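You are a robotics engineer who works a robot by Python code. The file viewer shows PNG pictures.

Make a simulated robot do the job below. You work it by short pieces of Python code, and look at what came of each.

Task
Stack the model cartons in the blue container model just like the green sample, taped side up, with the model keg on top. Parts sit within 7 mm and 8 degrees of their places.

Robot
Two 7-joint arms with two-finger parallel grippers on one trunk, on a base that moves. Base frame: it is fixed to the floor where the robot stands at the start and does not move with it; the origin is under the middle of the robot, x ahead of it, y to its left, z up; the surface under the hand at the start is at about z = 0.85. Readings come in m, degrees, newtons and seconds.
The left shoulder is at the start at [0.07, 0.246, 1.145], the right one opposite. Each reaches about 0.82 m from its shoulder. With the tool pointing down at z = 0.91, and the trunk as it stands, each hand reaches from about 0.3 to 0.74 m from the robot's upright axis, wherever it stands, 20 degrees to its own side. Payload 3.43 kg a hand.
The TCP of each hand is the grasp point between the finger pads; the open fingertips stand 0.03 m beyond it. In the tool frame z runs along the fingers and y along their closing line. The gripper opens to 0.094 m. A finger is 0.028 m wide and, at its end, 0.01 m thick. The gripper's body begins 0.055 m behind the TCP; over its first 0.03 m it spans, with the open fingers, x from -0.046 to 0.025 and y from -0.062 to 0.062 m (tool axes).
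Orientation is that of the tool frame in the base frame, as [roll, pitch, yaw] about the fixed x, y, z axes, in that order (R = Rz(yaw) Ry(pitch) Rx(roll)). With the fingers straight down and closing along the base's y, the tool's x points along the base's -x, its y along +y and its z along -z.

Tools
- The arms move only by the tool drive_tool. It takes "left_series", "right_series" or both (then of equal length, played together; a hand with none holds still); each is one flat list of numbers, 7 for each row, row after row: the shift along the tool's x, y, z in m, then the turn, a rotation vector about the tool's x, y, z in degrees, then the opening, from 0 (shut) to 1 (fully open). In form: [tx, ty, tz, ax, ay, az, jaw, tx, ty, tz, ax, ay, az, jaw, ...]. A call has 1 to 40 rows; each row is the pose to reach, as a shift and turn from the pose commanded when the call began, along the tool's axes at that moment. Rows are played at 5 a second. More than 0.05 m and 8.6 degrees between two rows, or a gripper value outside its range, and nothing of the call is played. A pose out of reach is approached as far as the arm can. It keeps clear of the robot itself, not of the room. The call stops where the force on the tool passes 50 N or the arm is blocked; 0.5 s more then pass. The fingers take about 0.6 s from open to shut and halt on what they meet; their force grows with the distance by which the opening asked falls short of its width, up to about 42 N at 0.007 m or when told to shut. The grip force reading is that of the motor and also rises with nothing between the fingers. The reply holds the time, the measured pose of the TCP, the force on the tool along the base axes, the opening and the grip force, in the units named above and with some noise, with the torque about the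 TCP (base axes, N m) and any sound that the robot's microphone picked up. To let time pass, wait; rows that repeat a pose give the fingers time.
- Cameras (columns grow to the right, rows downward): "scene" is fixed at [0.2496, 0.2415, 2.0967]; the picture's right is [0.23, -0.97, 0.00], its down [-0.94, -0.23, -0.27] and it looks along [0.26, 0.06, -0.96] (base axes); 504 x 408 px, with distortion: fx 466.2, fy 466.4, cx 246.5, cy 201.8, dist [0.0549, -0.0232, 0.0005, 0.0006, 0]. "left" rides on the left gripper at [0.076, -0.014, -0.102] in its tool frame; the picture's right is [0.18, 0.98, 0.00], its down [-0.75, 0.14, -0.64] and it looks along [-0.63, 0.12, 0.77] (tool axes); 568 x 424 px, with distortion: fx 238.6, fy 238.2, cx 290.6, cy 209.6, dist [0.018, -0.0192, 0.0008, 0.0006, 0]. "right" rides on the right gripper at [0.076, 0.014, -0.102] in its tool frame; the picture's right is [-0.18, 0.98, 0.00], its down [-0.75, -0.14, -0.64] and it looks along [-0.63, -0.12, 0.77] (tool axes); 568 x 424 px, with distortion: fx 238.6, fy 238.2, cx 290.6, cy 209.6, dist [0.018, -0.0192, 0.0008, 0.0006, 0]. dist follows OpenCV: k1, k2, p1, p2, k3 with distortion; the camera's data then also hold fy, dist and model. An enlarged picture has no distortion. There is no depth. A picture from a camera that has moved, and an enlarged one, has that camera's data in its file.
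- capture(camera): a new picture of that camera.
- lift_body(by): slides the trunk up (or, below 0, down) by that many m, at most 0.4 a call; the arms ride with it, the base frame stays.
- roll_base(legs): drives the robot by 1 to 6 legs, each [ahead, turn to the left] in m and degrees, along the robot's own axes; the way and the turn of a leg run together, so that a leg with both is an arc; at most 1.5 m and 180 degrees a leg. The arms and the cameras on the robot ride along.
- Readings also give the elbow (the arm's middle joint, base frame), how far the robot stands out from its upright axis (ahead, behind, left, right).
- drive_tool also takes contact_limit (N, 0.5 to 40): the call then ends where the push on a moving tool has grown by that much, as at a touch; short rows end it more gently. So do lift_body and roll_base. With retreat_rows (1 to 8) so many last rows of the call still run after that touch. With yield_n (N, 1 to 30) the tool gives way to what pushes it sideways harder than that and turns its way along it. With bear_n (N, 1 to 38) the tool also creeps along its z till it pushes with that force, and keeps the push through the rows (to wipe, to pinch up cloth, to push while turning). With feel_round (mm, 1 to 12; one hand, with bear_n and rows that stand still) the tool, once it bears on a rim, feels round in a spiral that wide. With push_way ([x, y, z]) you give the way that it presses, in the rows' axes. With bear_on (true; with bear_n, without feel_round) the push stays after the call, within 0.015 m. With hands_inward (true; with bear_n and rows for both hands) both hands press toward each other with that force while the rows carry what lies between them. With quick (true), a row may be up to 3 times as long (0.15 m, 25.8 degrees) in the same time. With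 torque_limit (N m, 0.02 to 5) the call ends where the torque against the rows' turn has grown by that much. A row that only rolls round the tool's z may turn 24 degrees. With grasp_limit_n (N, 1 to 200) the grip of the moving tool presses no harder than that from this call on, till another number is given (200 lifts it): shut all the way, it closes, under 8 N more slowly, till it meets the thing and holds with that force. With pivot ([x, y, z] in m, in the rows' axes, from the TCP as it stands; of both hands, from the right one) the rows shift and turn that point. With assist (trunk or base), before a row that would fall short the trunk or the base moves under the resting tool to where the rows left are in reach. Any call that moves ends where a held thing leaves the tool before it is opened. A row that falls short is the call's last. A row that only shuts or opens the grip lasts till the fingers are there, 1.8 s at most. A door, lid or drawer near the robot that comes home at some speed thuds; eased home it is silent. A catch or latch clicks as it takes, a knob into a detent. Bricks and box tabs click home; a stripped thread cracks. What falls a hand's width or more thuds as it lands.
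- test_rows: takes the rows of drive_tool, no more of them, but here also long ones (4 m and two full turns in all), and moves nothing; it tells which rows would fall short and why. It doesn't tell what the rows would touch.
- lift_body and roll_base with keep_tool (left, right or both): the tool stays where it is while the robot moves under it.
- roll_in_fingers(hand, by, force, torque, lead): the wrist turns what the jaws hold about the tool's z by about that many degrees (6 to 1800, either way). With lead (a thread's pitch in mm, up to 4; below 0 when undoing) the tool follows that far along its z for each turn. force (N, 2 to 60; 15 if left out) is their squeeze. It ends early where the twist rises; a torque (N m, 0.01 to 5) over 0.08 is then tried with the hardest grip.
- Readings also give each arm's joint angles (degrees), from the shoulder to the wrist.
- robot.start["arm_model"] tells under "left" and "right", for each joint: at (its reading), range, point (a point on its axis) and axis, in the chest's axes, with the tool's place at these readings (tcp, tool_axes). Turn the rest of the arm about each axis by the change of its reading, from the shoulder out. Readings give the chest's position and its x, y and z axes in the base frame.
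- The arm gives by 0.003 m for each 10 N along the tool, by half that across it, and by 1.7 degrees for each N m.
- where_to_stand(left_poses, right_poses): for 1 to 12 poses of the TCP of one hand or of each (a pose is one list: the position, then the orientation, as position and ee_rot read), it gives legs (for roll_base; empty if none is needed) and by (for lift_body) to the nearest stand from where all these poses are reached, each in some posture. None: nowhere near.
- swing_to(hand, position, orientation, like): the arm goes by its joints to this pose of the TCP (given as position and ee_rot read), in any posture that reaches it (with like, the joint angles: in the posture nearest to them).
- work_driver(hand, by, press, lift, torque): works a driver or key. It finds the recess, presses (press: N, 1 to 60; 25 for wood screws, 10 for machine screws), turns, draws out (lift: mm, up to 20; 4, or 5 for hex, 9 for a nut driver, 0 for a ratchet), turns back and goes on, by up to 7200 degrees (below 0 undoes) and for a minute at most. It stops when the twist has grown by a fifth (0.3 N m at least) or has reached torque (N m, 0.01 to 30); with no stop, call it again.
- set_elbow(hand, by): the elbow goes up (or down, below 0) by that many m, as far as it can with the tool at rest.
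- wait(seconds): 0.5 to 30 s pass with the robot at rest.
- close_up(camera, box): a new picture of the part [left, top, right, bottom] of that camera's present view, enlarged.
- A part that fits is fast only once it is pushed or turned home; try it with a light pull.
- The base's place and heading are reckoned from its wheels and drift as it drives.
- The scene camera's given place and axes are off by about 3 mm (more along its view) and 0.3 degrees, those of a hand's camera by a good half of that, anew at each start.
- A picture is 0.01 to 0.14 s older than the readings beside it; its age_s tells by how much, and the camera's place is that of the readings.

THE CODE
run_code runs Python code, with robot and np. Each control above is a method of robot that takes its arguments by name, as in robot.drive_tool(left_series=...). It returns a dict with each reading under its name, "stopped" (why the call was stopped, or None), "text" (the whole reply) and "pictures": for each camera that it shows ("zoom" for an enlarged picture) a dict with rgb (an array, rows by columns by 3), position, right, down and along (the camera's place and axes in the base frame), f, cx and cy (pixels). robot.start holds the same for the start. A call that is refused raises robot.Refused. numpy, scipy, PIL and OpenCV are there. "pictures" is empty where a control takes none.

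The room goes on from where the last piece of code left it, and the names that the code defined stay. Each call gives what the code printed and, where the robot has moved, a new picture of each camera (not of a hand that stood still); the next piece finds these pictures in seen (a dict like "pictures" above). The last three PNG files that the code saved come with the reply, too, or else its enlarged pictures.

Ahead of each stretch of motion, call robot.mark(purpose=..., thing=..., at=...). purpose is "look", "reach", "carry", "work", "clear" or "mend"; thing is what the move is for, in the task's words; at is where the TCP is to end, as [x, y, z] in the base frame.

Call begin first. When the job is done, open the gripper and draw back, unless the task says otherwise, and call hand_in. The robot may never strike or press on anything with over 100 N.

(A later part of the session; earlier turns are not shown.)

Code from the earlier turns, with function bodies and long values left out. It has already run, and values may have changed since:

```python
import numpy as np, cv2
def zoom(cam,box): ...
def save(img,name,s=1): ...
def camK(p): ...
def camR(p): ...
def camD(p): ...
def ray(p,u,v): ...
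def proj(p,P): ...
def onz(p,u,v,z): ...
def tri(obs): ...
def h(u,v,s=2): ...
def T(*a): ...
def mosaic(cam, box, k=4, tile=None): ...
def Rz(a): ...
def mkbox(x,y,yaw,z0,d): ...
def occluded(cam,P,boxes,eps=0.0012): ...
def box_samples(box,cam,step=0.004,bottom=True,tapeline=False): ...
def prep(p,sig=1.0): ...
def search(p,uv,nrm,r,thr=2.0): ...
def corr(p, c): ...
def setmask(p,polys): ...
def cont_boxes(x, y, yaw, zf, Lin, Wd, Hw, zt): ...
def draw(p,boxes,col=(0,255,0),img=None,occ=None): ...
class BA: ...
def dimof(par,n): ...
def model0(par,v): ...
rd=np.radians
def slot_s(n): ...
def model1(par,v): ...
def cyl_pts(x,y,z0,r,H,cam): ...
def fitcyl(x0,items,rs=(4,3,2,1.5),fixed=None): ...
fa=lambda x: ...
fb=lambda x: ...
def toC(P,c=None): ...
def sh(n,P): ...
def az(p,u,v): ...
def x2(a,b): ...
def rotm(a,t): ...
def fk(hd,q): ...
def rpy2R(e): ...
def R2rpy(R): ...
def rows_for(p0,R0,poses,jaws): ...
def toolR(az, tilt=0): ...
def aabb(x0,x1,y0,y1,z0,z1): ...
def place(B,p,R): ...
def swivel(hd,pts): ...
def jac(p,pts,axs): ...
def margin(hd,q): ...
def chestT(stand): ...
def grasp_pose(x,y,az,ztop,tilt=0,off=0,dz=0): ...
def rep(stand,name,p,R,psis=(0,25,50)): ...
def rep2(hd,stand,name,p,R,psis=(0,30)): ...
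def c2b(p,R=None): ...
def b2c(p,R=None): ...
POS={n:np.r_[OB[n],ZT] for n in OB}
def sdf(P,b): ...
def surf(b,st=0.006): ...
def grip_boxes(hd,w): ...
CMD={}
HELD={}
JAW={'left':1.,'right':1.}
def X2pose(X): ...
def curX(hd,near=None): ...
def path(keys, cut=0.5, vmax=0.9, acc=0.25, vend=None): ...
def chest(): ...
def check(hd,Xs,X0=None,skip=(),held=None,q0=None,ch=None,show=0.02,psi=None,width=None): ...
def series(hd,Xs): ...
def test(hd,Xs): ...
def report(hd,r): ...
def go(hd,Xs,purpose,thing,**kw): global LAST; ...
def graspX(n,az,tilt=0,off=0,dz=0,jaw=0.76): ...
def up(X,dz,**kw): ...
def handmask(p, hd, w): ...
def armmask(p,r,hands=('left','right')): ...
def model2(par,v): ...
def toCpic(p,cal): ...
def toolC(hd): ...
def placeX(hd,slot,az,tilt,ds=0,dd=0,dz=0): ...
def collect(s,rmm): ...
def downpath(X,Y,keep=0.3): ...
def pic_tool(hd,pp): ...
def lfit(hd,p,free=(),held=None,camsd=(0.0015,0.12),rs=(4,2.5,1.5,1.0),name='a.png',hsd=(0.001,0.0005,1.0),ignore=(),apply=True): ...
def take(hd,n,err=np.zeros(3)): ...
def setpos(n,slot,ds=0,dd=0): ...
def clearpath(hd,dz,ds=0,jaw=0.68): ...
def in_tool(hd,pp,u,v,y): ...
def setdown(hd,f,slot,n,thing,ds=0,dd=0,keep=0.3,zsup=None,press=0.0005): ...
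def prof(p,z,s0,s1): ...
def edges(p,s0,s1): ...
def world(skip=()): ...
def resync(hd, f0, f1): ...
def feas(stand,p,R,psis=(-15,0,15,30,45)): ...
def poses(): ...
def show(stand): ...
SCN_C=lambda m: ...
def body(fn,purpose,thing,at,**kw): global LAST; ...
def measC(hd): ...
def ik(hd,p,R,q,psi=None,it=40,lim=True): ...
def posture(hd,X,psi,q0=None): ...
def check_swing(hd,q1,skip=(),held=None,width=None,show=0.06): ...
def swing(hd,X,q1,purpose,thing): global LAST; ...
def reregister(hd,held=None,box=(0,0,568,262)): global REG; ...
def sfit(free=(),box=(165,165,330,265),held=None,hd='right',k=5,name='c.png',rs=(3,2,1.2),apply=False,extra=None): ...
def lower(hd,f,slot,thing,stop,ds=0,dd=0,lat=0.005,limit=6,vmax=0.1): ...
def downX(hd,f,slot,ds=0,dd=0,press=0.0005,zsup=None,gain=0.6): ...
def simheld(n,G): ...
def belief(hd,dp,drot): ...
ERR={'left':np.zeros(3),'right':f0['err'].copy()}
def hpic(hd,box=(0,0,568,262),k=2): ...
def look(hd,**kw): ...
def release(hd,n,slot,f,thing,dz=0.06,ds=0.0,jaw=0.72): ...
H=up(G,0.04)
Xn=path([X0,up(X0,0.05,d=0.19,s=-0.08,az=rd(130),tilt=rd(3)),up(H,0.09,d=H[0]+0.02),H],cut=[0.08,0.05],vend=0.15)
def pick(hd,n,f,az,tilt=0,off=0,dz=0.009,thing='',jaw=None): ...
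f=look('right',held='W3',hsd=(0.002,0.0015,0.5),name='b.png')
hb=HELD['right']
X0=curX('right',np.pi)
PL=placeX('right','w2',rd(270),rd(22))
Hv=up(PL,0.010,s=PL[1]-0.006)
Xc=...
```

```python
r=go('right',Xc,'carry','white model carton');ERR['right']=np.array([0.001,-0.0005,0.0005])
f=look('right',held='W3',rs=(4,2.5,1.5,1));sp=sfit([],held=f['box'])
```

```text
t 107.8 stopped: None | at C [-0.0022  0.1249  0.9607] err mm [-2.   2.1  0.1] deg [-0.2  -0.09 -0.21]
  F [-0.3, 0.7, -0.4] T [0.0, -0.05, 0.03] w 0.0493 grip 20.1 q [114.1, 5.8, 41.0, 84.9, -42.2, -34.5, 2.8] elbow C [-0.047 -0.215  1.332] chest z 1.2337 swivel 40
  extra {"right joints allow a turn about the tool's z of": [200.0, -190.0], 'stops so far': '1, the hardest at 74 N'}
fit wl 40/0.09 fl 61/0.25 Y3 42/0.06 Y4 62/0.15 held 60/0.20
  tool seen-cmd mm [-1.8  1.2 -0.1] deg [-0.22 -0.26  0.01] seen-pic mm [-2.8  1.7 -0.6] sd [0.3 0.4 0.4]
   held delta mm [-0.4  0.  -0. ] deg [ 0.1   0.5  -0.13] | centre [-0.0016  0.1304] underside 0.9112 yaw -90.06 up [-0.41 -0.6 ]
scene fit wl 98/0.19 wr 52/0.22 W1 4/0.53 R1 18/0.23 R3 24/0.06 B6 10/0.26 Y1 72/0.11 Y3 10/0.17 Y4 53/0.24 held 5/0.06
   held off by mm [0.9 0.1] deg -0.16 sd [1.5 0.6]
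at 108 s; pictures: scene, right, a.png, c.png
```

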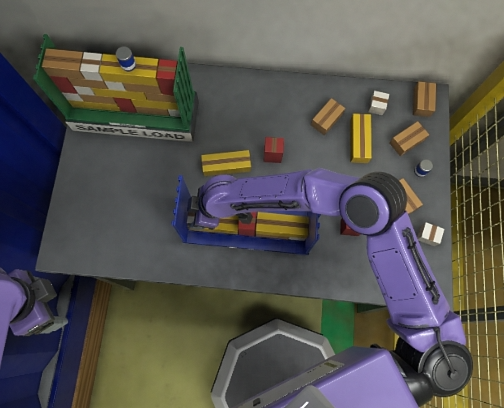

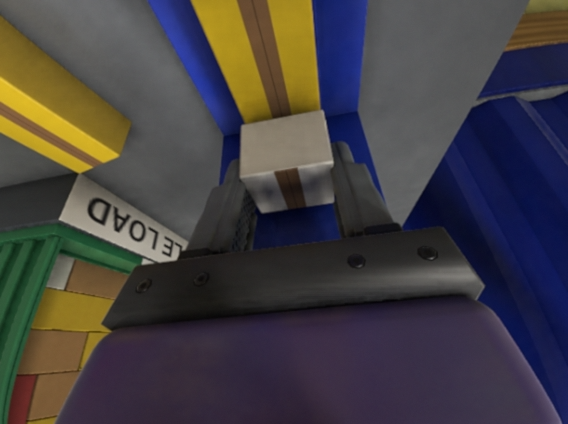

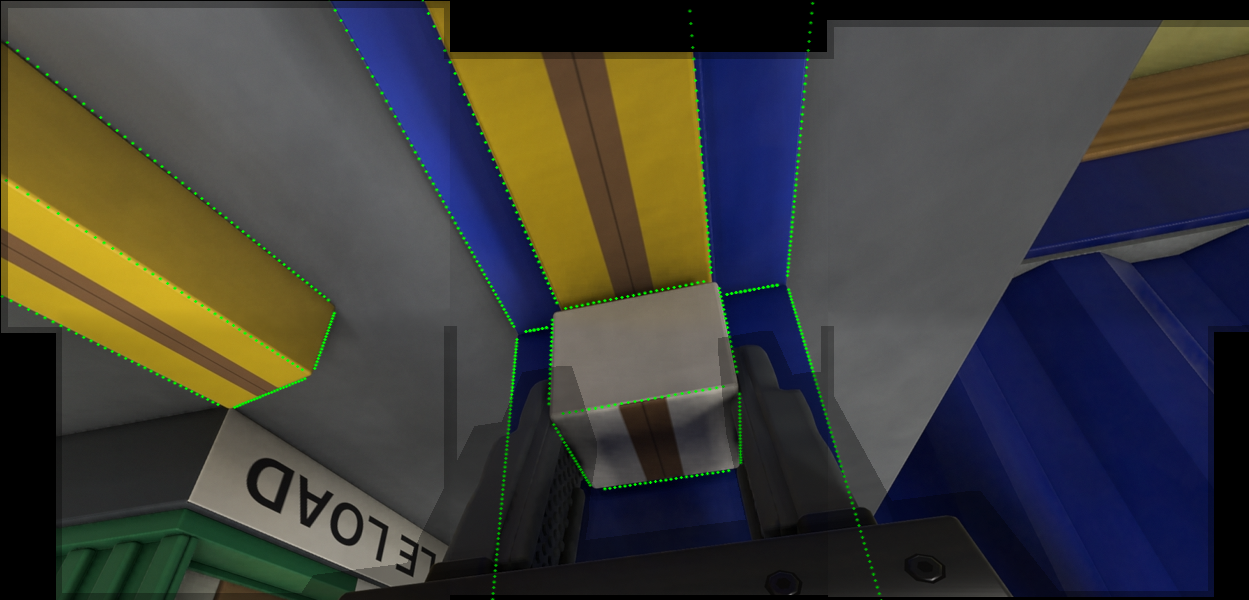

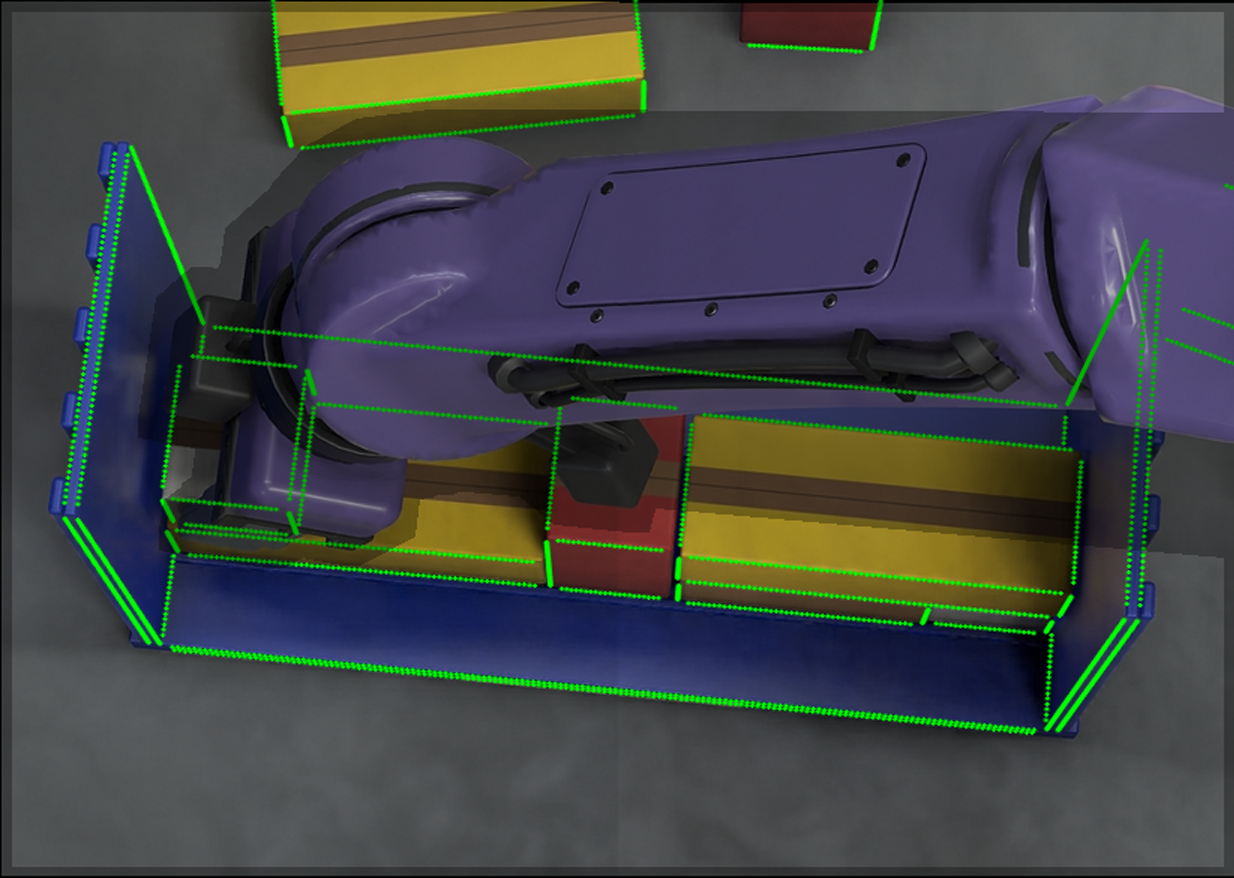

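```python
def setdown(hd,f,slot,n,thing,ds=0,dd=0,keep=0.3,zsup=None,press=0.0005):
    X,Y=downX(hd,f,slot,ds,dd,press,zsup)
    r=go(hd,downpath(X,Y,keep),'carry',thing,contact_limit=6)
    return r,look(hd,held=n,rs=(2.5,1.5,1))
f0=f
r,f=setdown('right',f,'w2','W3','white model carton',ds=0.001,dd=-0.0003)
```

```text
shift mm [  1.3   5.7 -10.3] turn [ 0.03 -0.36]
t 109.3 stopped: None | at C [0.0001 0.1319 0.9512] err mm [-1.   3.4  0.9] deg [-0.04 -0.28 -0.32]
  F [1.3, -0.4, 2.3] T [0.05, -0.02, 0.0] w 0.0493 grip 20.4 q [112.1, 4.6, 41.0, 82.3, -41.9, -34.7, 2.1] elbow C [-0.048 -0.211  1.322] chest z 1.2338 swivel 40
  extra {'left_mean force': [0.41, -0.56, 0.03], 'right_mean force': [-0.34, -0.03, 2.48], "right joints allow a turn about the tool's z of": [200.0, -190.0], 'stops so far': '1, the hardest at 74 N'}
fit wl 39/0.16 fl 59/0.29 Y3 42/0.09 Y4 98/0.22 held 60/0.24
  tool seen-cmd mm [-1.7  1.9  0.8] deg [-0.09 -0.34 -0.12] seen-pic mm [0.  0.7 0.9] sd [0.3 0.4 0.3]
   held delta mm [-0.3  0.  -0.1] deg [ 0.1   0.19 -0.12] | centre [-0.0002  0.137 ] underside 0.9016 yaw -90.27 up [-0.58 -0.55]
at 109 s; pictures: scene, right, a.png
```

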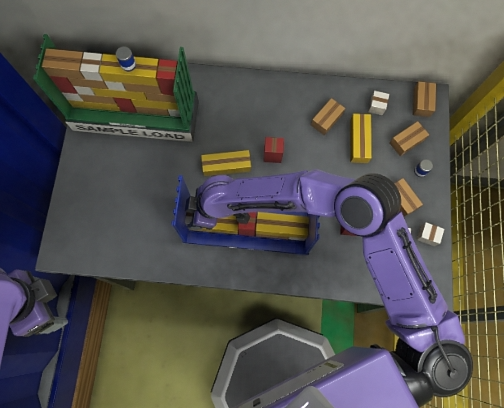

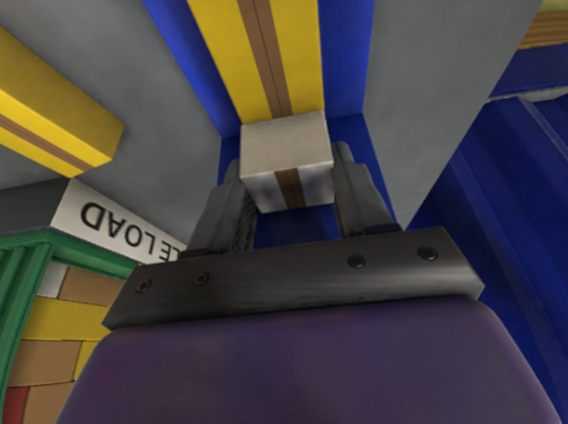

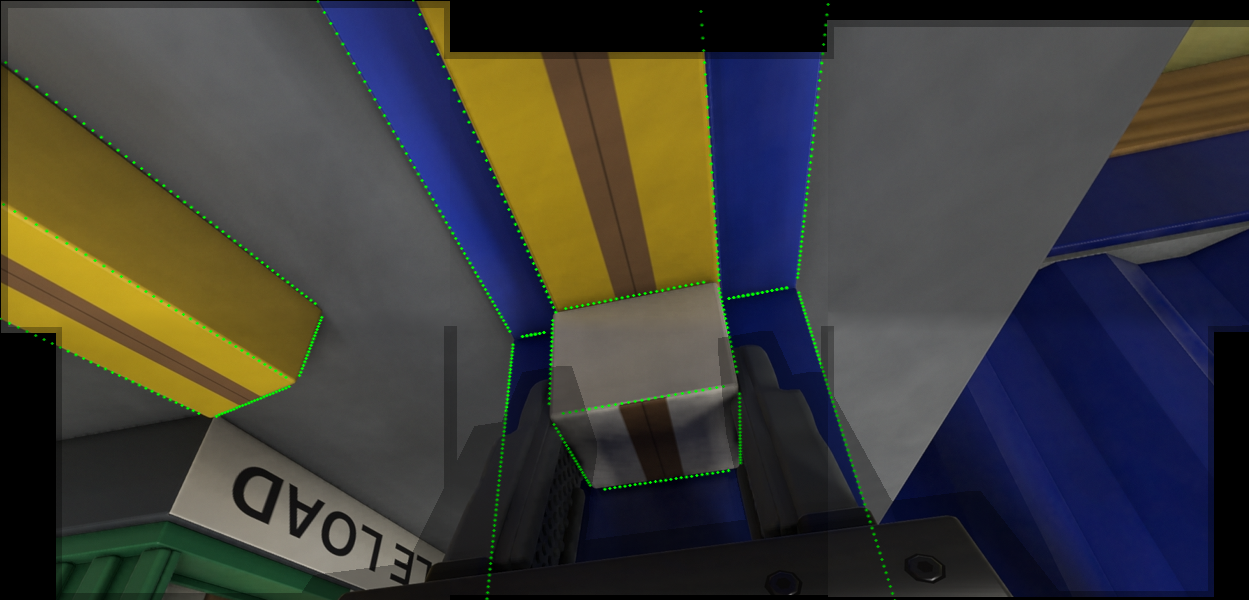

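```python
f=release('right','W3','w2',f,'white model carton',0.06,-0.02)
X0=curX('right',rd(270))
G=graspX('B4',rd(255),0,0.0,0.009,0.72);H=up(G,0.04)
Xn=path([X0,up(X0,0.045,d=0.15,s=-0.06,az=rd(262),tilt=rd(5)),up(H,0.10,d=H[0]+0.03,s=H[1]-0.01),H],cut=[0.1,0.05],vend=0.15)
q=check('right',Xn,X0,show=0.04);test('right',Xn);q=check('right',path([H,G]),H,q0=q,show=0.03)
hb=simheld('B4',G);PL=placeX('sim','b2',rd(270),0);Hv=up(PL,0.048)
Xc=path([G,up(G,0.14,d=G[0]+0.02),np.r_[0.16,-0.1,1.05,rd(262),0,0],up(Hv,0.05),Hv],cut=[0.06,0.08,0.04])
q=check('right',Xc,G,q0=q,skip=['B4'],held=hb,width=.05,show=0.03)
```

```text
t 111.2 stopped: None | at C [0.0006 0.1099 1.0109] err mm [-0.5  1.3  0.6] deg [ 0.06 -0.28 -0.32]
  F [0.9, -0.6, 0.2] T [-0.02, -0.02, 0.0] w 0.0671 grip 0.0 q [120.8, 10.6, 42.9, 90.4, -40.1, -39.2, 3.9] elbow C [-0.046 -0.24   1.364] chest z 1.2337 swivel 41
  extra {"right joints allow a turn about the tool's z of": [200.0, -200.0], 'stops so far': '1, the hardest at 74 N'}
fit wl 52/0.09 fl 60/0.24 W3 101/0.21 Y3 40/0.04 Y4 81/0.15
  tool seen-cmd mm [-1.9  0.4  0.5] deg [-0.11 -0.41 -0.13] seen-pic mm [-0.2 -1.5 -0.3] sd [0.4 0.5 0.4]
   W3 moved mm [-0.1 -0.4] deg -0.1 now [-0.0003  0.1366] 89.9 sd [0.2 0.3]
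 rows 17 ik err 0.0000 joint margins [ 25  34 104  37 110  94 169] end q [134  49  14 107 -54 -55   1]
  close: fin/R2 14.6@16, tip/R2 15.5@16, tip/B4 21.0@16, tip/wl 25.9@0, fin/wr 29.7@9, lump/wl 31.6@0, body/wr 33.8@16, fin/wl 35.5@0, flange/wr 35.7@16, tip/wr 36.1@9, tip/W3 37.8@0, wrist/wr 39.7@16
  test: every row is in reach
 rows 5 ik err 0.0000 joint margins [ 36  70 132  37 107 109 171] end q [126  47  15 104 -57 -49   0]
  close: tip/B4 8.8@2, fin/R2 11.3@1, fin/B4 12.6@4, tip/R2 15.5@0, tip/table 18.8@4, body/R2 24.9@4
 rows 17 ik err 0.0000 joint margins [ 27  27 105  38 107  91 162] end q [120   4  41  83 -28 -65  10]
  close: held/table 0.0@0, held/R3 8.4@16, held/W3 9.0@16, fin/R2 16.3@0, tip/table 18.8@0, tip/R2 22.0@0, held/R2 23.1@0, body/R2 24.9@0
at 111 s; pictures: scene, right, b.png
```

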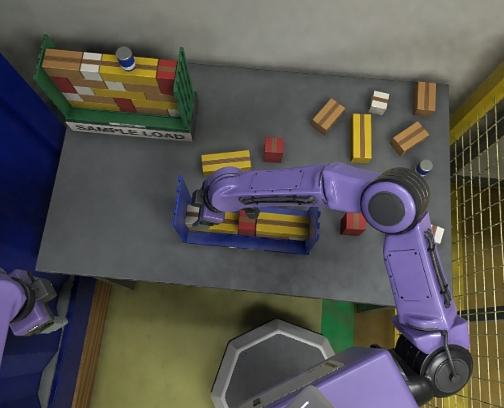

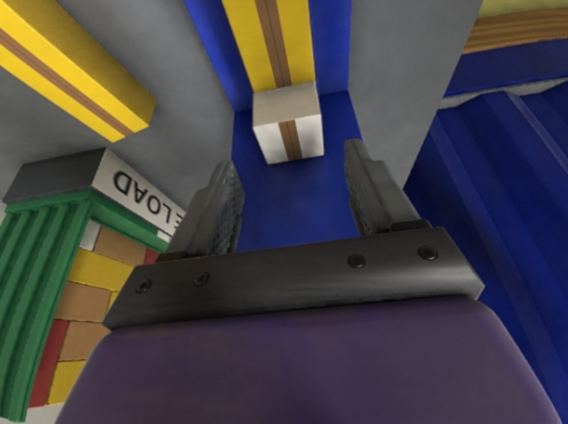

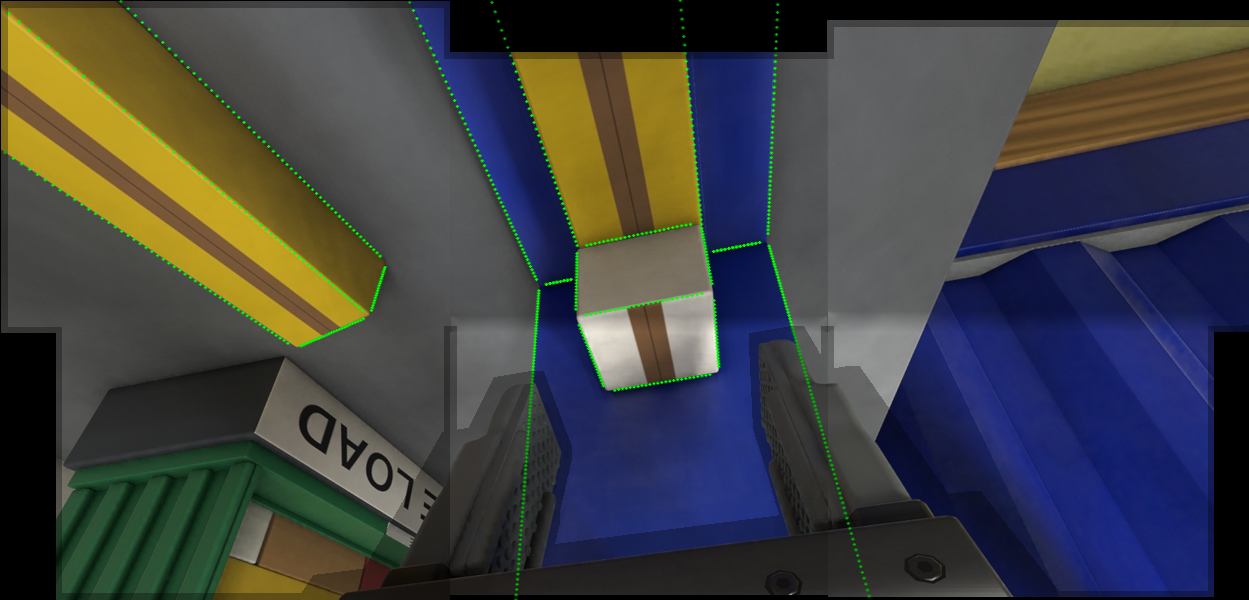

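```python
H=up(G,0.04,d=G[0]+0.002)
Xn=path([X0,up(X0,0.045,d=0.17,s=-0.06,az=rd(262),tilt=rd(5)),up(H,0.10,d=H[0]+0.03,s=H[1]-0.01),H],cut=[0.1,0.05],vend=0.12)
r=go('right',Xn,'reach','brown model carton');ERR['right']=np.array([0.0,-0.0005,0.001])
f=look('right',free=['B4'],rs=(6,4,2.5,1.5,1))
```

```text
t 114.9 stopped: None | at C [ 0.1085 -0.2395  0.939 ] err mm [0.2 1.2 0.5] deg [-0.27 -0.24  0.1 ]
  F [-0.4, -0.6, -0.1] T [-0.01, 0.0, -0.01] w 0.0671 grip 0.0 q [133.5, 48.7, 14.4, 106.8, -54.4, -55.1, 1.4] elbow C [-0.039 -0.445  1.35 ] chest z 1.2343 swivel 45
  extra {"right joints allow a turn about the tool's z of": [260.0, -180.0], 'stops so far': '1, the hardest at 74 N'}
fit R2 115/0.26 B1 38/0.21 B3 5/0.03 B4 132/0.09 Y2 89/0.12
  tool seen-cmd mm [-0.6  0.8  0.2] deg [-0.26 -0.2   0.29] seen-pic mm [-0.6  1.3 -0.8] sd [0.3 0.3 0.2]
   B4 moved mm [0.1 0.3] deg -0.1 now [ 0.1064 -0.2404] 74.9 sd [0.2 0.2]
at 115 s; pictures: scene, right, a.png
```

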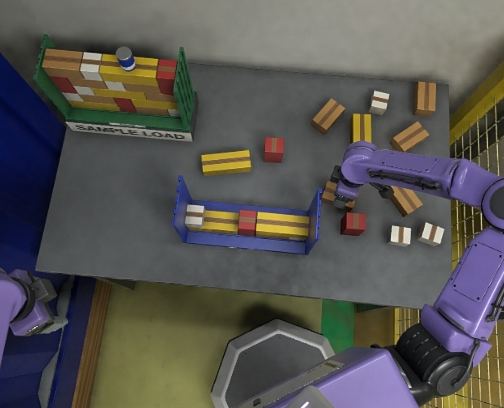

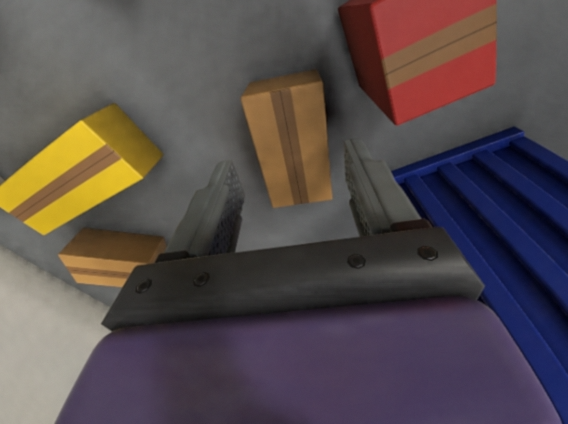

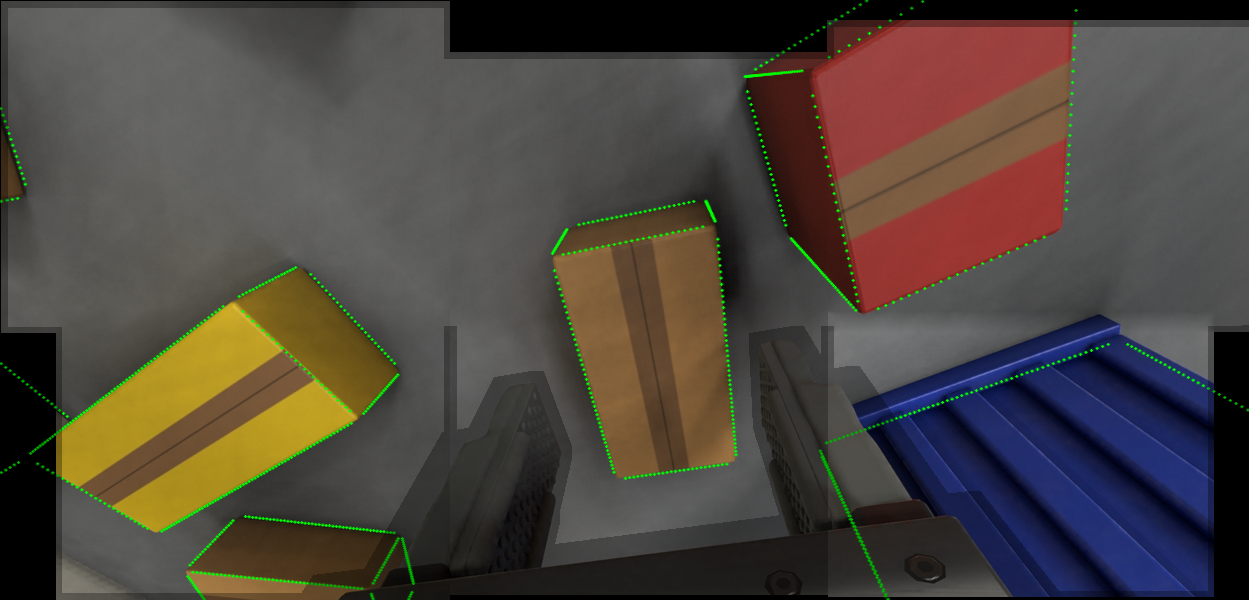

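```python
def ok(hd,Xs):
    t=robot.test_rows(**{hd+'_series':series(hd,Xs)})['text'];assert 'every row' in t,t
f=pick('right','B4',f,rd(255),thing='brown model carton')
hb=HELD['right'];X0=curX('right',rd(255));PL=placeX('right','b2',rd(270),0,ds=0.0008);Hv=up(PL,0.048)
Xc=path([X0,up(X0,0.14,d=X0[0]+0.02),np.r_[0.16,-0.1,1.05,rd(262),0,0],up(Hv,0.05),Hv],cut=[0.06,0.08,0.04],vend=0.1)
q=check('right',Xc,X0,held=hb,width=.05,show=0.03);ok('right',Xc)
r=go('right',Xc,'carry','brown model carton');ERR['right']=np.array([-0.001,0.0005,0.0005])
f=look('right',held='B4',rs=(3,2,1.5,1));sp=sfit(['W3'],held=f['box'])
```

```text
t 118.8 stopped: None | at C [ 0.1063 -0.2394  0.8983] err mm [-0.7  1.9 -0. ] deg [-0.34 -0.11 -0.32]
  F [-0.1, 0.0, 1.0] T [0.01, 0.02, 0.03] w 0.0494 grip 20.4 q [125.2, 47.4, 16.3, 103.8, -58.4, -49.5, 1.8] elbow C [-0.021 -0.435  1.328] chest z 1.2359 swivel 43
  extra {'left_mean force': [-0.04, -0.02, -0.06], 'right_mean force': [0.1, 0.05, -0.1], "right joints allow a turn about the tool's z of": [260.0, -180.0], 'stops so far': '1, the hardest at 74 N'}
fit R2 100/0.24 B1 13/0.09 Y2 103/0.08 held 73/0.15
  tool seen-cmd mm [-0.   1.5 -1. ] deg [-0.37 -0.27 -0.19] seen-pic mm [ 0.6  0.6 -1.2] sd [0.3 0.2 0.2]
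   held delta mm [0.3 0.4 0. ] deg [ 0.01  0.56 -0.1 ] | centre [ 0.1074 -0.2404] underside 0.8486 yaw -105.44 up [-0.43 -0.16]
 rows 19 ik err 0.0000 joint margins [ 28  27 104  38 106  91 162] end q [120   4  41  83 -29 -65  10]
  close: held/table -0.6@0, held/R3 8.2@18, held/W3 9.0@18, fin/R2 16.7@0, tip/table 18.6@0, tip/R2 22.5@0, held/R2 23.9@0, body/R2 24.9@0
t 122.8 stopped: None | at C [-0.0004  0.0714  0.9964] err mm [-0.   2.8 -1.7] deg [ 0.1  -0.3  -0.27]
  F [0.5, 0.2, 0.2] T [0.03, 0.02, 0.01] w 0.0494 grip 20.1 q [119.9, 3.4, 41.1, 82.7, -28.6, -65.0, 10.3] elbow C [-0.063 -0.209  1.362] chest z 1.234 swivel 36
  extra {"right joints allow a turn about the tool's z of": [130.0, -210.0], 'stops so far': '1, the hardest at 74 N'}
fit fl 70/0.19 R1 36/0.13 R3 41/0.37 Y4 106/0.19 held 73/0.09
  tool seen-cmd mm [-0.1  1.9 -0.7] deg [ 0.14 -0.21 -0.29] seen-pic mm [ 0.9  1.4 -1.2] sd [0.3 0.4 0.3]
   held delta mm [ 0.1 -0.   0.1] deg [-0.07  0.18 -0.17] | centre [0.     0.0702] underside 0.9487 yaw -90.55 up [-0.16 -0.87]
scene fit wl 84/0.41 wr 51/0.25 W1 4/0.48 W3 40/0.12 R1 18/0.14 R3 28/0.09 B6 10/0.26 Y1 74/0.11 Y3 26/0.33 Y4 7/0.23 held 8/0.02
   W3 moved mm [ 0.5 -0.5] deg 0.4 now [0.0002 0.1361] sd [0.2 0.2]
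   held off by mm [ 0.1 -0. ] deg 0.05 sd [1. 5.]
at 123 s; pictures: scene, right, b.png, a.png, c.png
```

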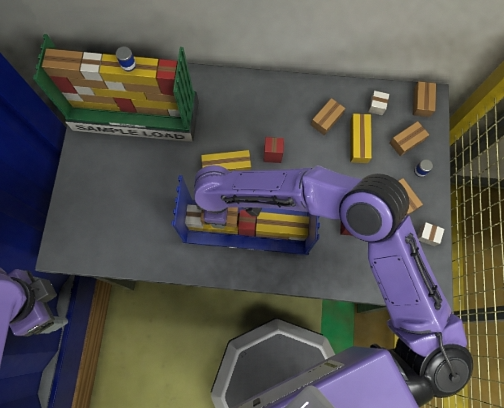

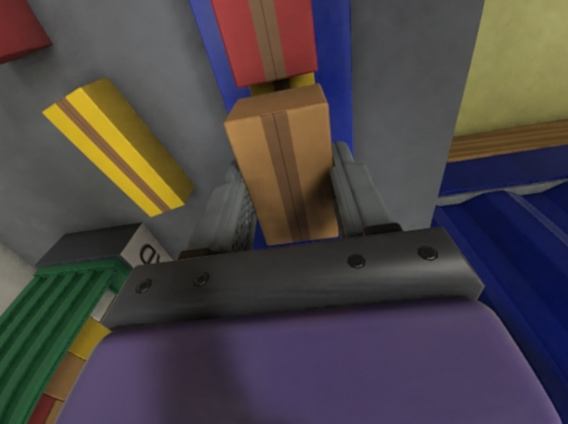

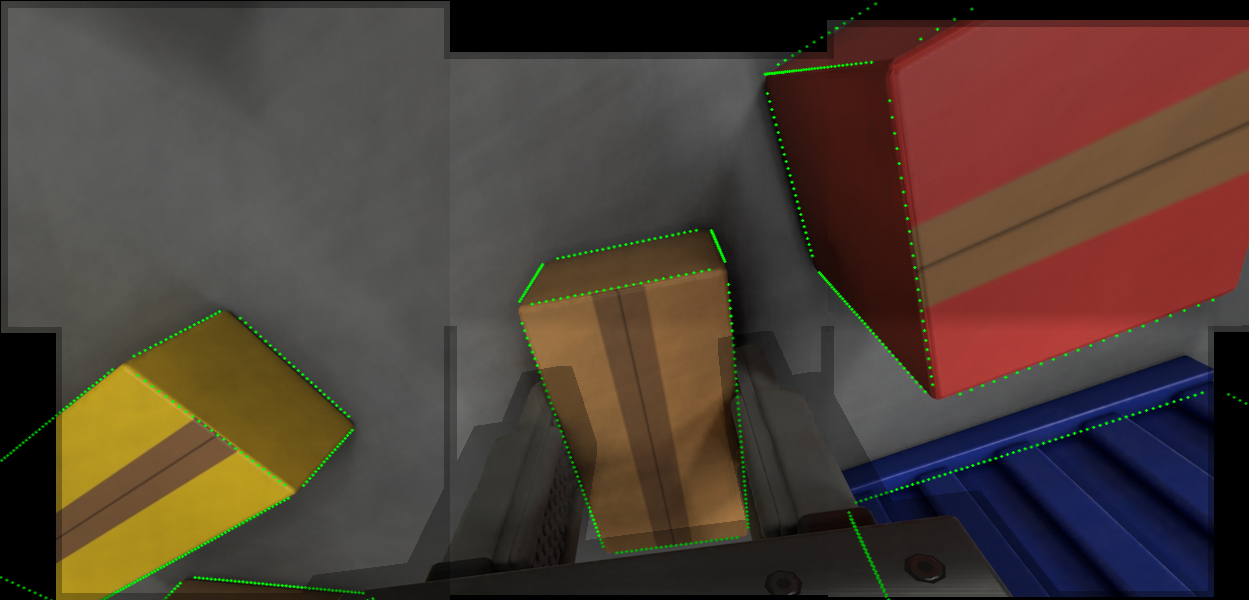

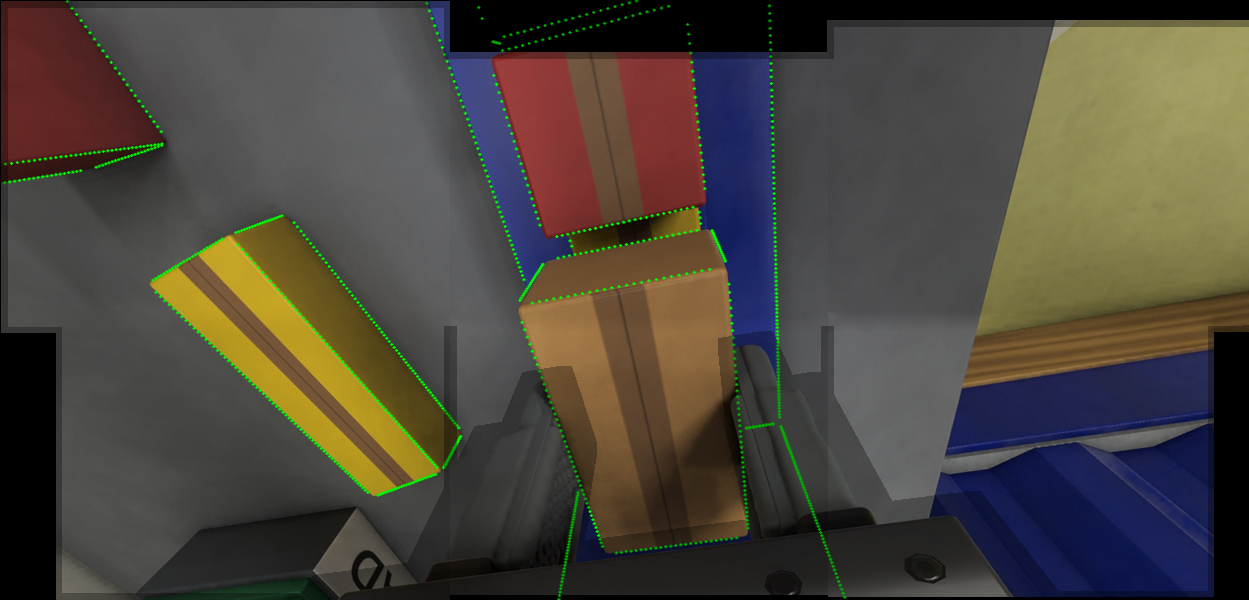

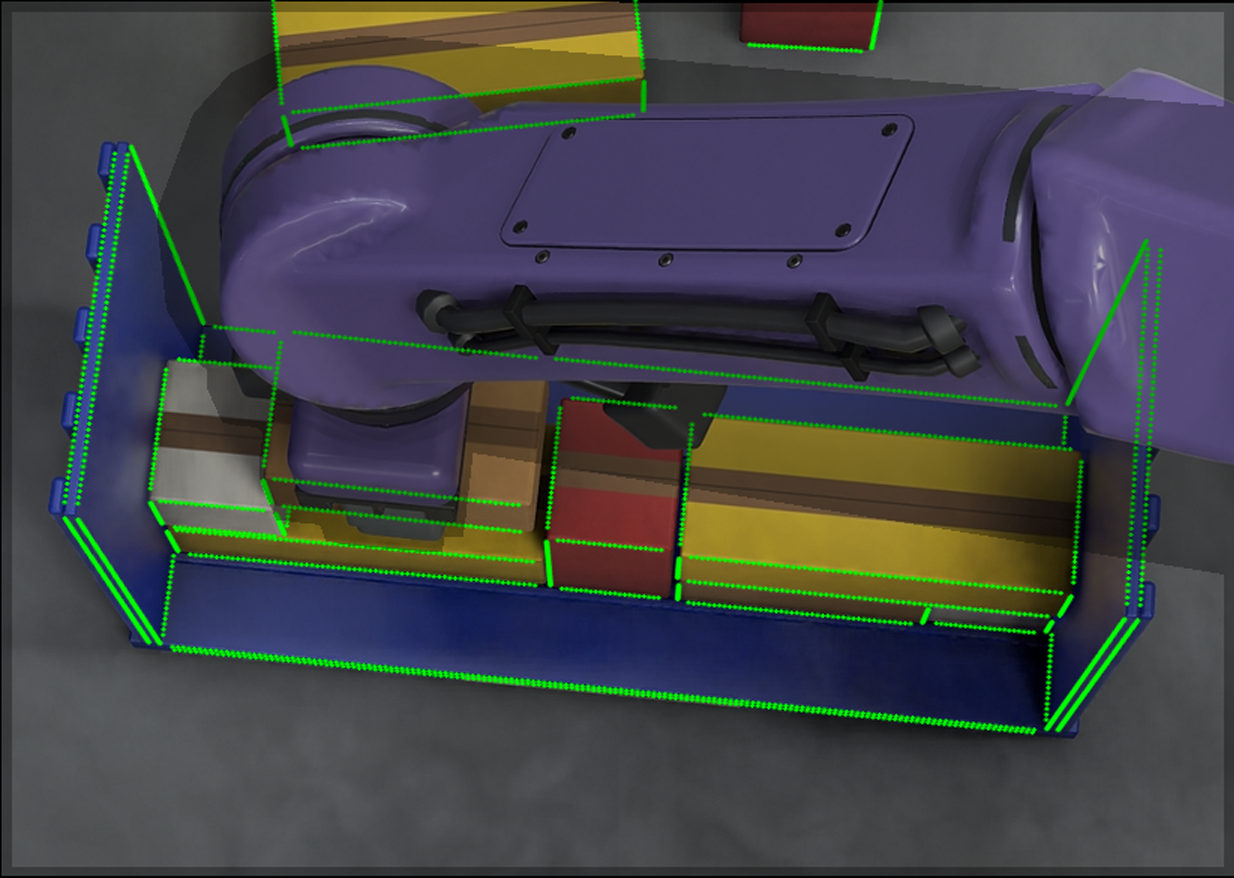

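```python
POS['W3'][:2]=[0.0,0.1363]
def lower(hd,f,slot,n,thing,ds=0,dd=0,lat=0.002,limit=6,press=0.0007):
    X,Y=downX(hd,f,slot,ds,dd,press=press);A=up(Y,X[2]-Y[2]-lat)
    Xs=np.vstack([path([X,A,Y],cut=0.003,vmax=0.1,acc=0.04,vend=0.03),Y,Y])
    r=go(hd,Xs,'carry',thing,contact_limit=limit)
    if r['stopped']: ERR[hd]=ERR[hd]+[0,0,r[hd+'_position'][2]-CMD[hd][0][2]]
    return r,look(hd,held=n,rs=(2.5,1.5,1) if r['stopped'] else (2,1.5,1))
f0=f
r,f=lower('right',f,'b2','B4','brown model carton',ds=0.0007,dd=-0.0003)
```

```text
shift mm [ -0.3  -1.7 -48.1] turn [ 0.33 -0.52]
t 126.2 stopped: None | at C [-0.0001  0.0678  0.9505] err mm [0.6 0.9 0.4] deg [ 0.22 -0.3  -0.2 ]
  F [-0.3, 0.6, 0.6] T [0.08, 0.04, 0.01] w 0.0494 grip 19.9 q [114.4, 1.9, 39.3, 81.1, -32.9, -60.5, 9.7] elbow C [-0.057 -0.199  1.332] chest z 1.2342 swivel 37
  extra {'left_mean force': [0.03, 0.17, -0.08], 'right_mean force': [0.0, -0.38, 1.12], "right joints allow a turn about the tool's z of": [130.0, -200.0], 'stops so far': '1, the hardest at 74 N'}
fit fl 74/0.36 R1 12/0.17 R3 43/0.24 Y1 5/0.23 Y4 111/0.13 held 30/0.13
  tool seen-cmd mm [-0.9  1.2 -0.5] deg [ 0.4  -0.31 -0.1 ] seen-pic mm [-0.8 -0.7  0.2] sd [0.3 0.3 0.2]
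   held delta mm [0.7 0.2 0.2] deg [ 0.08 -0.1  -0.16] | centre [-0.0009  0.0669] underside 0.9010 yaw -90.19 up [-0.33 -0.51]
at 126 s; pictures: scene, right, a.png
```

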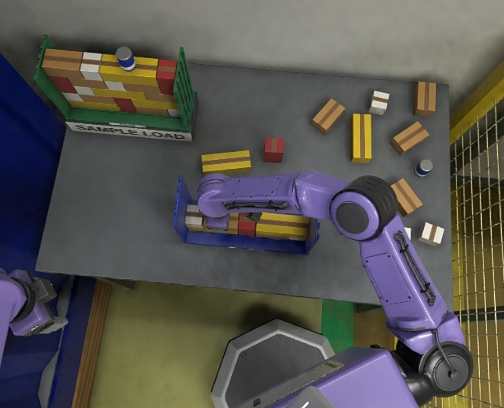

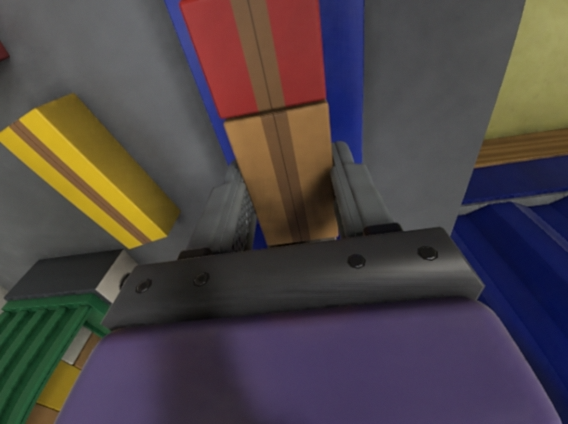

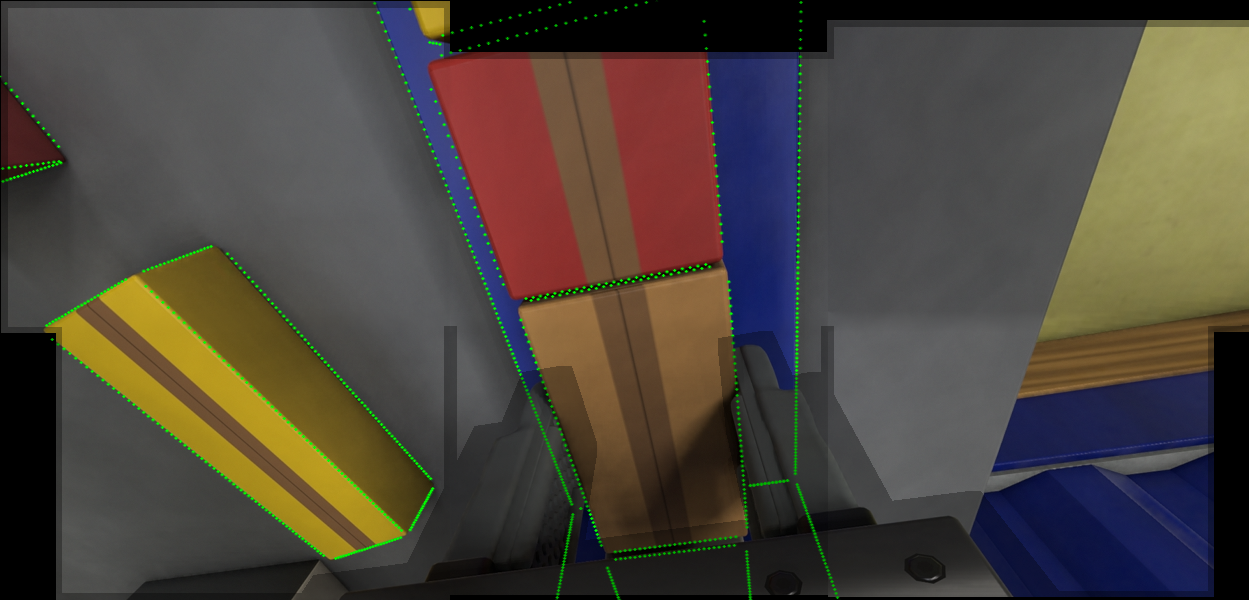

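```python
f['box']=(f['box'][0]+[0,0.0007,0],*f['box'][1:])
f=release('right','B4','b2',f,'brown model carton',0.06,0.0)
X0=curX('right',rd(270))
G=graspX('R2',np.pi,0,0.0,0.009,0.72);H=up(G,0.04)
Xn=path([X0,up(X0,0.05,d=0.17,s=-0.1,az=rd(230)),np.r_[0.12,-0.28,1.08,rd(195),0,.72],up(H,0.06),H],cut=[0.1,0.07,0.03],vend=0.12)
q=check('right',Xn,X0,show=0.04);test('right',Xn);q=check('right',path([H,G]),H,q0=q,show=0.03)
hb=simheld('R2',G);PL=placeX('sim','r3',rd(270),0);Hv=up(PL,0.010,s=PL[1]-0.006)
Xc=path([G,up(G,0.09),np.r_[0.17,-0.27,1.07,rd(200),0,0],np.r_[0.15,0.0,1.09,rd(245),0,0],up(Hv,0.05,s=Hv[1]-0.025),Hv],cut=[0.05,0.09,0.1,0.035])
q=check('right',Xc,G,q0=q,skip=['R2'],held=hb,width=.05,show=0.04);q=check('right',path([Hv,PL]),Hv,q0=q,skip=['R2'],held=hb,width=.068)
```

```text
t 128.1 stopped: None | at C [-0.0016  0.0702  1.0102] err mm [-0.9  3.3  0.1] deg [-0.47 -0.4  -0.1 ]
  F [0.2, -0.5, 0.0] T [-0.02, 0.0, 0.01] w 0.0672 grip 0.0 q [121.5, 3.4, 41.4, 83.1, -26.9, -67.3, 10.4] elbow C [-0.067 -0.212  1.366] chest z 1.2342 swivel 36
  extra {"right joints allow a turn about the tool's z of": [130.0, -210.0], 'stops so far': '1, the hardest at 74 N'}
fit wl 37/0.16 fl 62/0.28 W3 60/0.20 R1 42/0.22 R3 46/0.28 B4 90/0.13 Y4 97/0.30
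  tool seen-cmd mm [-2.2  1.9 -0.5] deg [-0.35 -0.42 -0.02] seen-pic mm [-1.3  0.8  0. ] sd [0.3 0.4 0.2]
   B4 moved mm [-0.5 -0.7] deg 0.1 now [-0.0014  0.0669] 90.1 sd [0.2 0.2]
 rows 20 ik err 0.0000 joint margins [  2  27 106  14 125  93 113] end q [156  29 -11 129 -39 -33  59]
  close: tip/R2 21.0@19, tip/B4 39.6@0
  test: every row is in reach
 rows 5 ik err 0.0000 joint margins [ 14  50 136  15 120 131 112] end q [147  27 -10 126 -44 -25  60]
  close: tip/R2 8.8@2, fin/R2 12.6@4
 rows 20 ik err 0.0000 joint margins [  6  18 102  15 120  83 112] end q [118  -5  45  66 -19 -77  10]
  close: held/table 0.0@0, held/wl 8.0@19, held/B4 10.0@19, held/W3 10.0@19, fin/wl 14.0@19, tip/wl 15.5@19, body/wl 27.4@19, lump/wl 30.2@19
 rows 3 ik err 0.0000 joint margins [ 52  17 102  62 145  87 162] end q [116  -6  44  64 -19 -77  10]
  close: held/W3 -0.0@2, held/wl 2.0@2, held/B4 2.3@2, fin/wl 8.0@2, tip/wl 9.5@2, body/wl 17.2@2
at 128 s; pictures: scene, right, b.png
```

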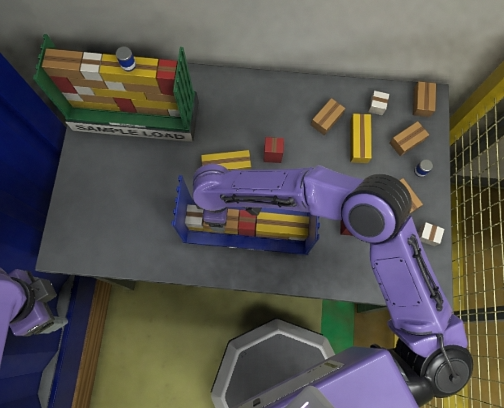

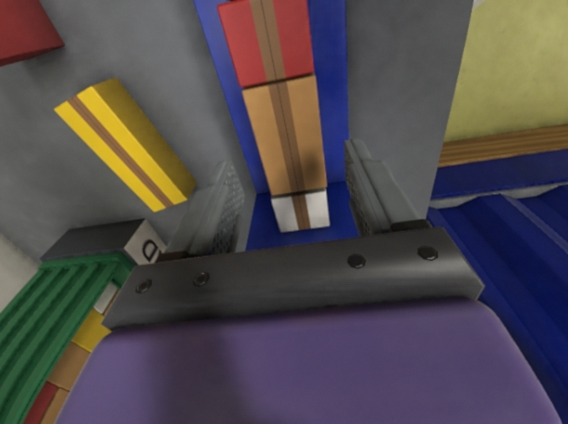

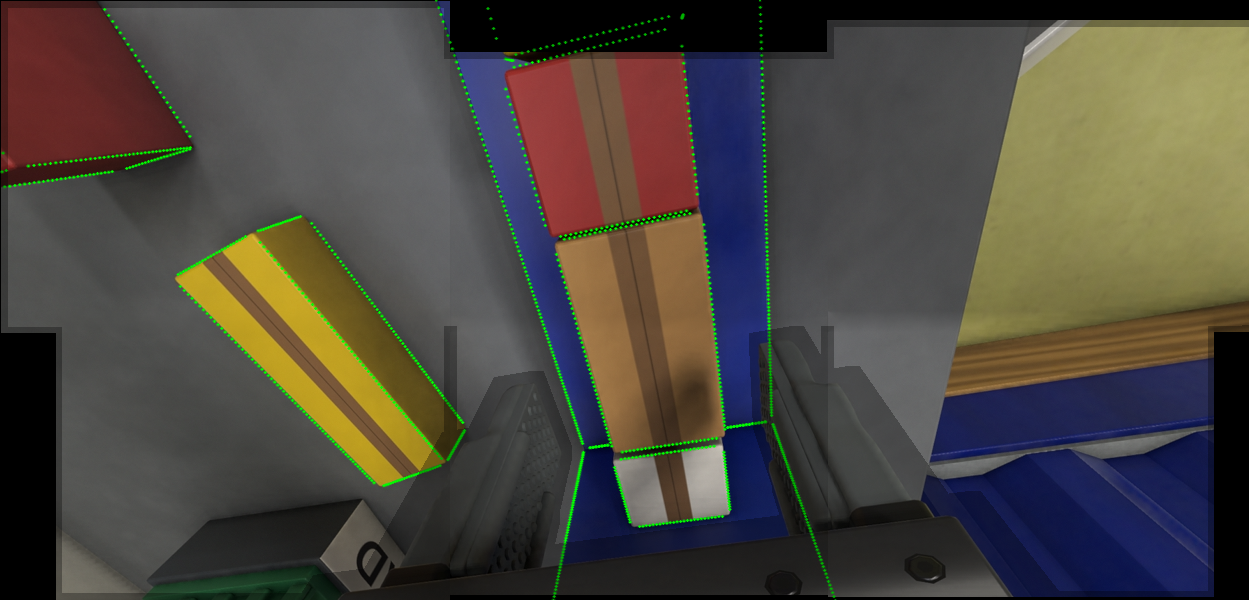

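```python
Xn=path([X0,up(X0,0.04,d=0.17,s=-0.1,az=rd(230)),np.r_[0.13,-0.28,1.04,rd(195),0,.72],up(H,0.035),H],cut=[0.1,0.07,0.03],vend=0.12)
q=check('right',Xn,X0,show=0.04);ok('right',Xn)
r=go('right',Xn,'reach','red model carton');ERR['right']=np.array([0.0,0.0,0.001])
f=look('right',free=['R2'],rs=(6,4,2.5,1.5,1))
```

```text
rows 20 ik err 0.0000 joint margins [  8  27 106  15 127  95 115] end q [156  28 -11 129 -37 -32  57]
  close: tip/R2 21.0@19, tip/B4 39.6@0
t 132.2 stopped: None | at C [ 0.0258 -0.2748  0.9778] err mm [-0.4  2.6 -0.5] deg [-0.1  -0.2  -0.16]
  F [0.2, -0.8, -0.4] T [0.03, 0.02, -0.01] w 0.0672 grip 0.0 q [155.7, 27.9, -10.2, 128.8, -38.9, -33.0, 59.8] elbow C [-0.106 -0.401  1.454] chest z 1.2349 swivel 21
  extra {"right joints allow a turn about the tool's z of": [190.0, -270.0], 'stops so far': '1, the hardest at 74 N'}
fit W4 69/0.18 W5 66/0.17 R1 20/0.14 R2 128/0.08 B5 10/0.13
  tool seen-cmd mm [ 0.7  0.7 -0.3] deg [-0.2  -0.13  0.02] seen-pic mm [ 0.7  0.7 -1.3] sd [0.5 0.4 0.2]
   R2 moved mm [0.3 1. ] deg -0.2 now [ 0.0264 -0.2765] 0.9 sd [0.2 0.3]
at 132 s; pictures: scene, right, a.png
```

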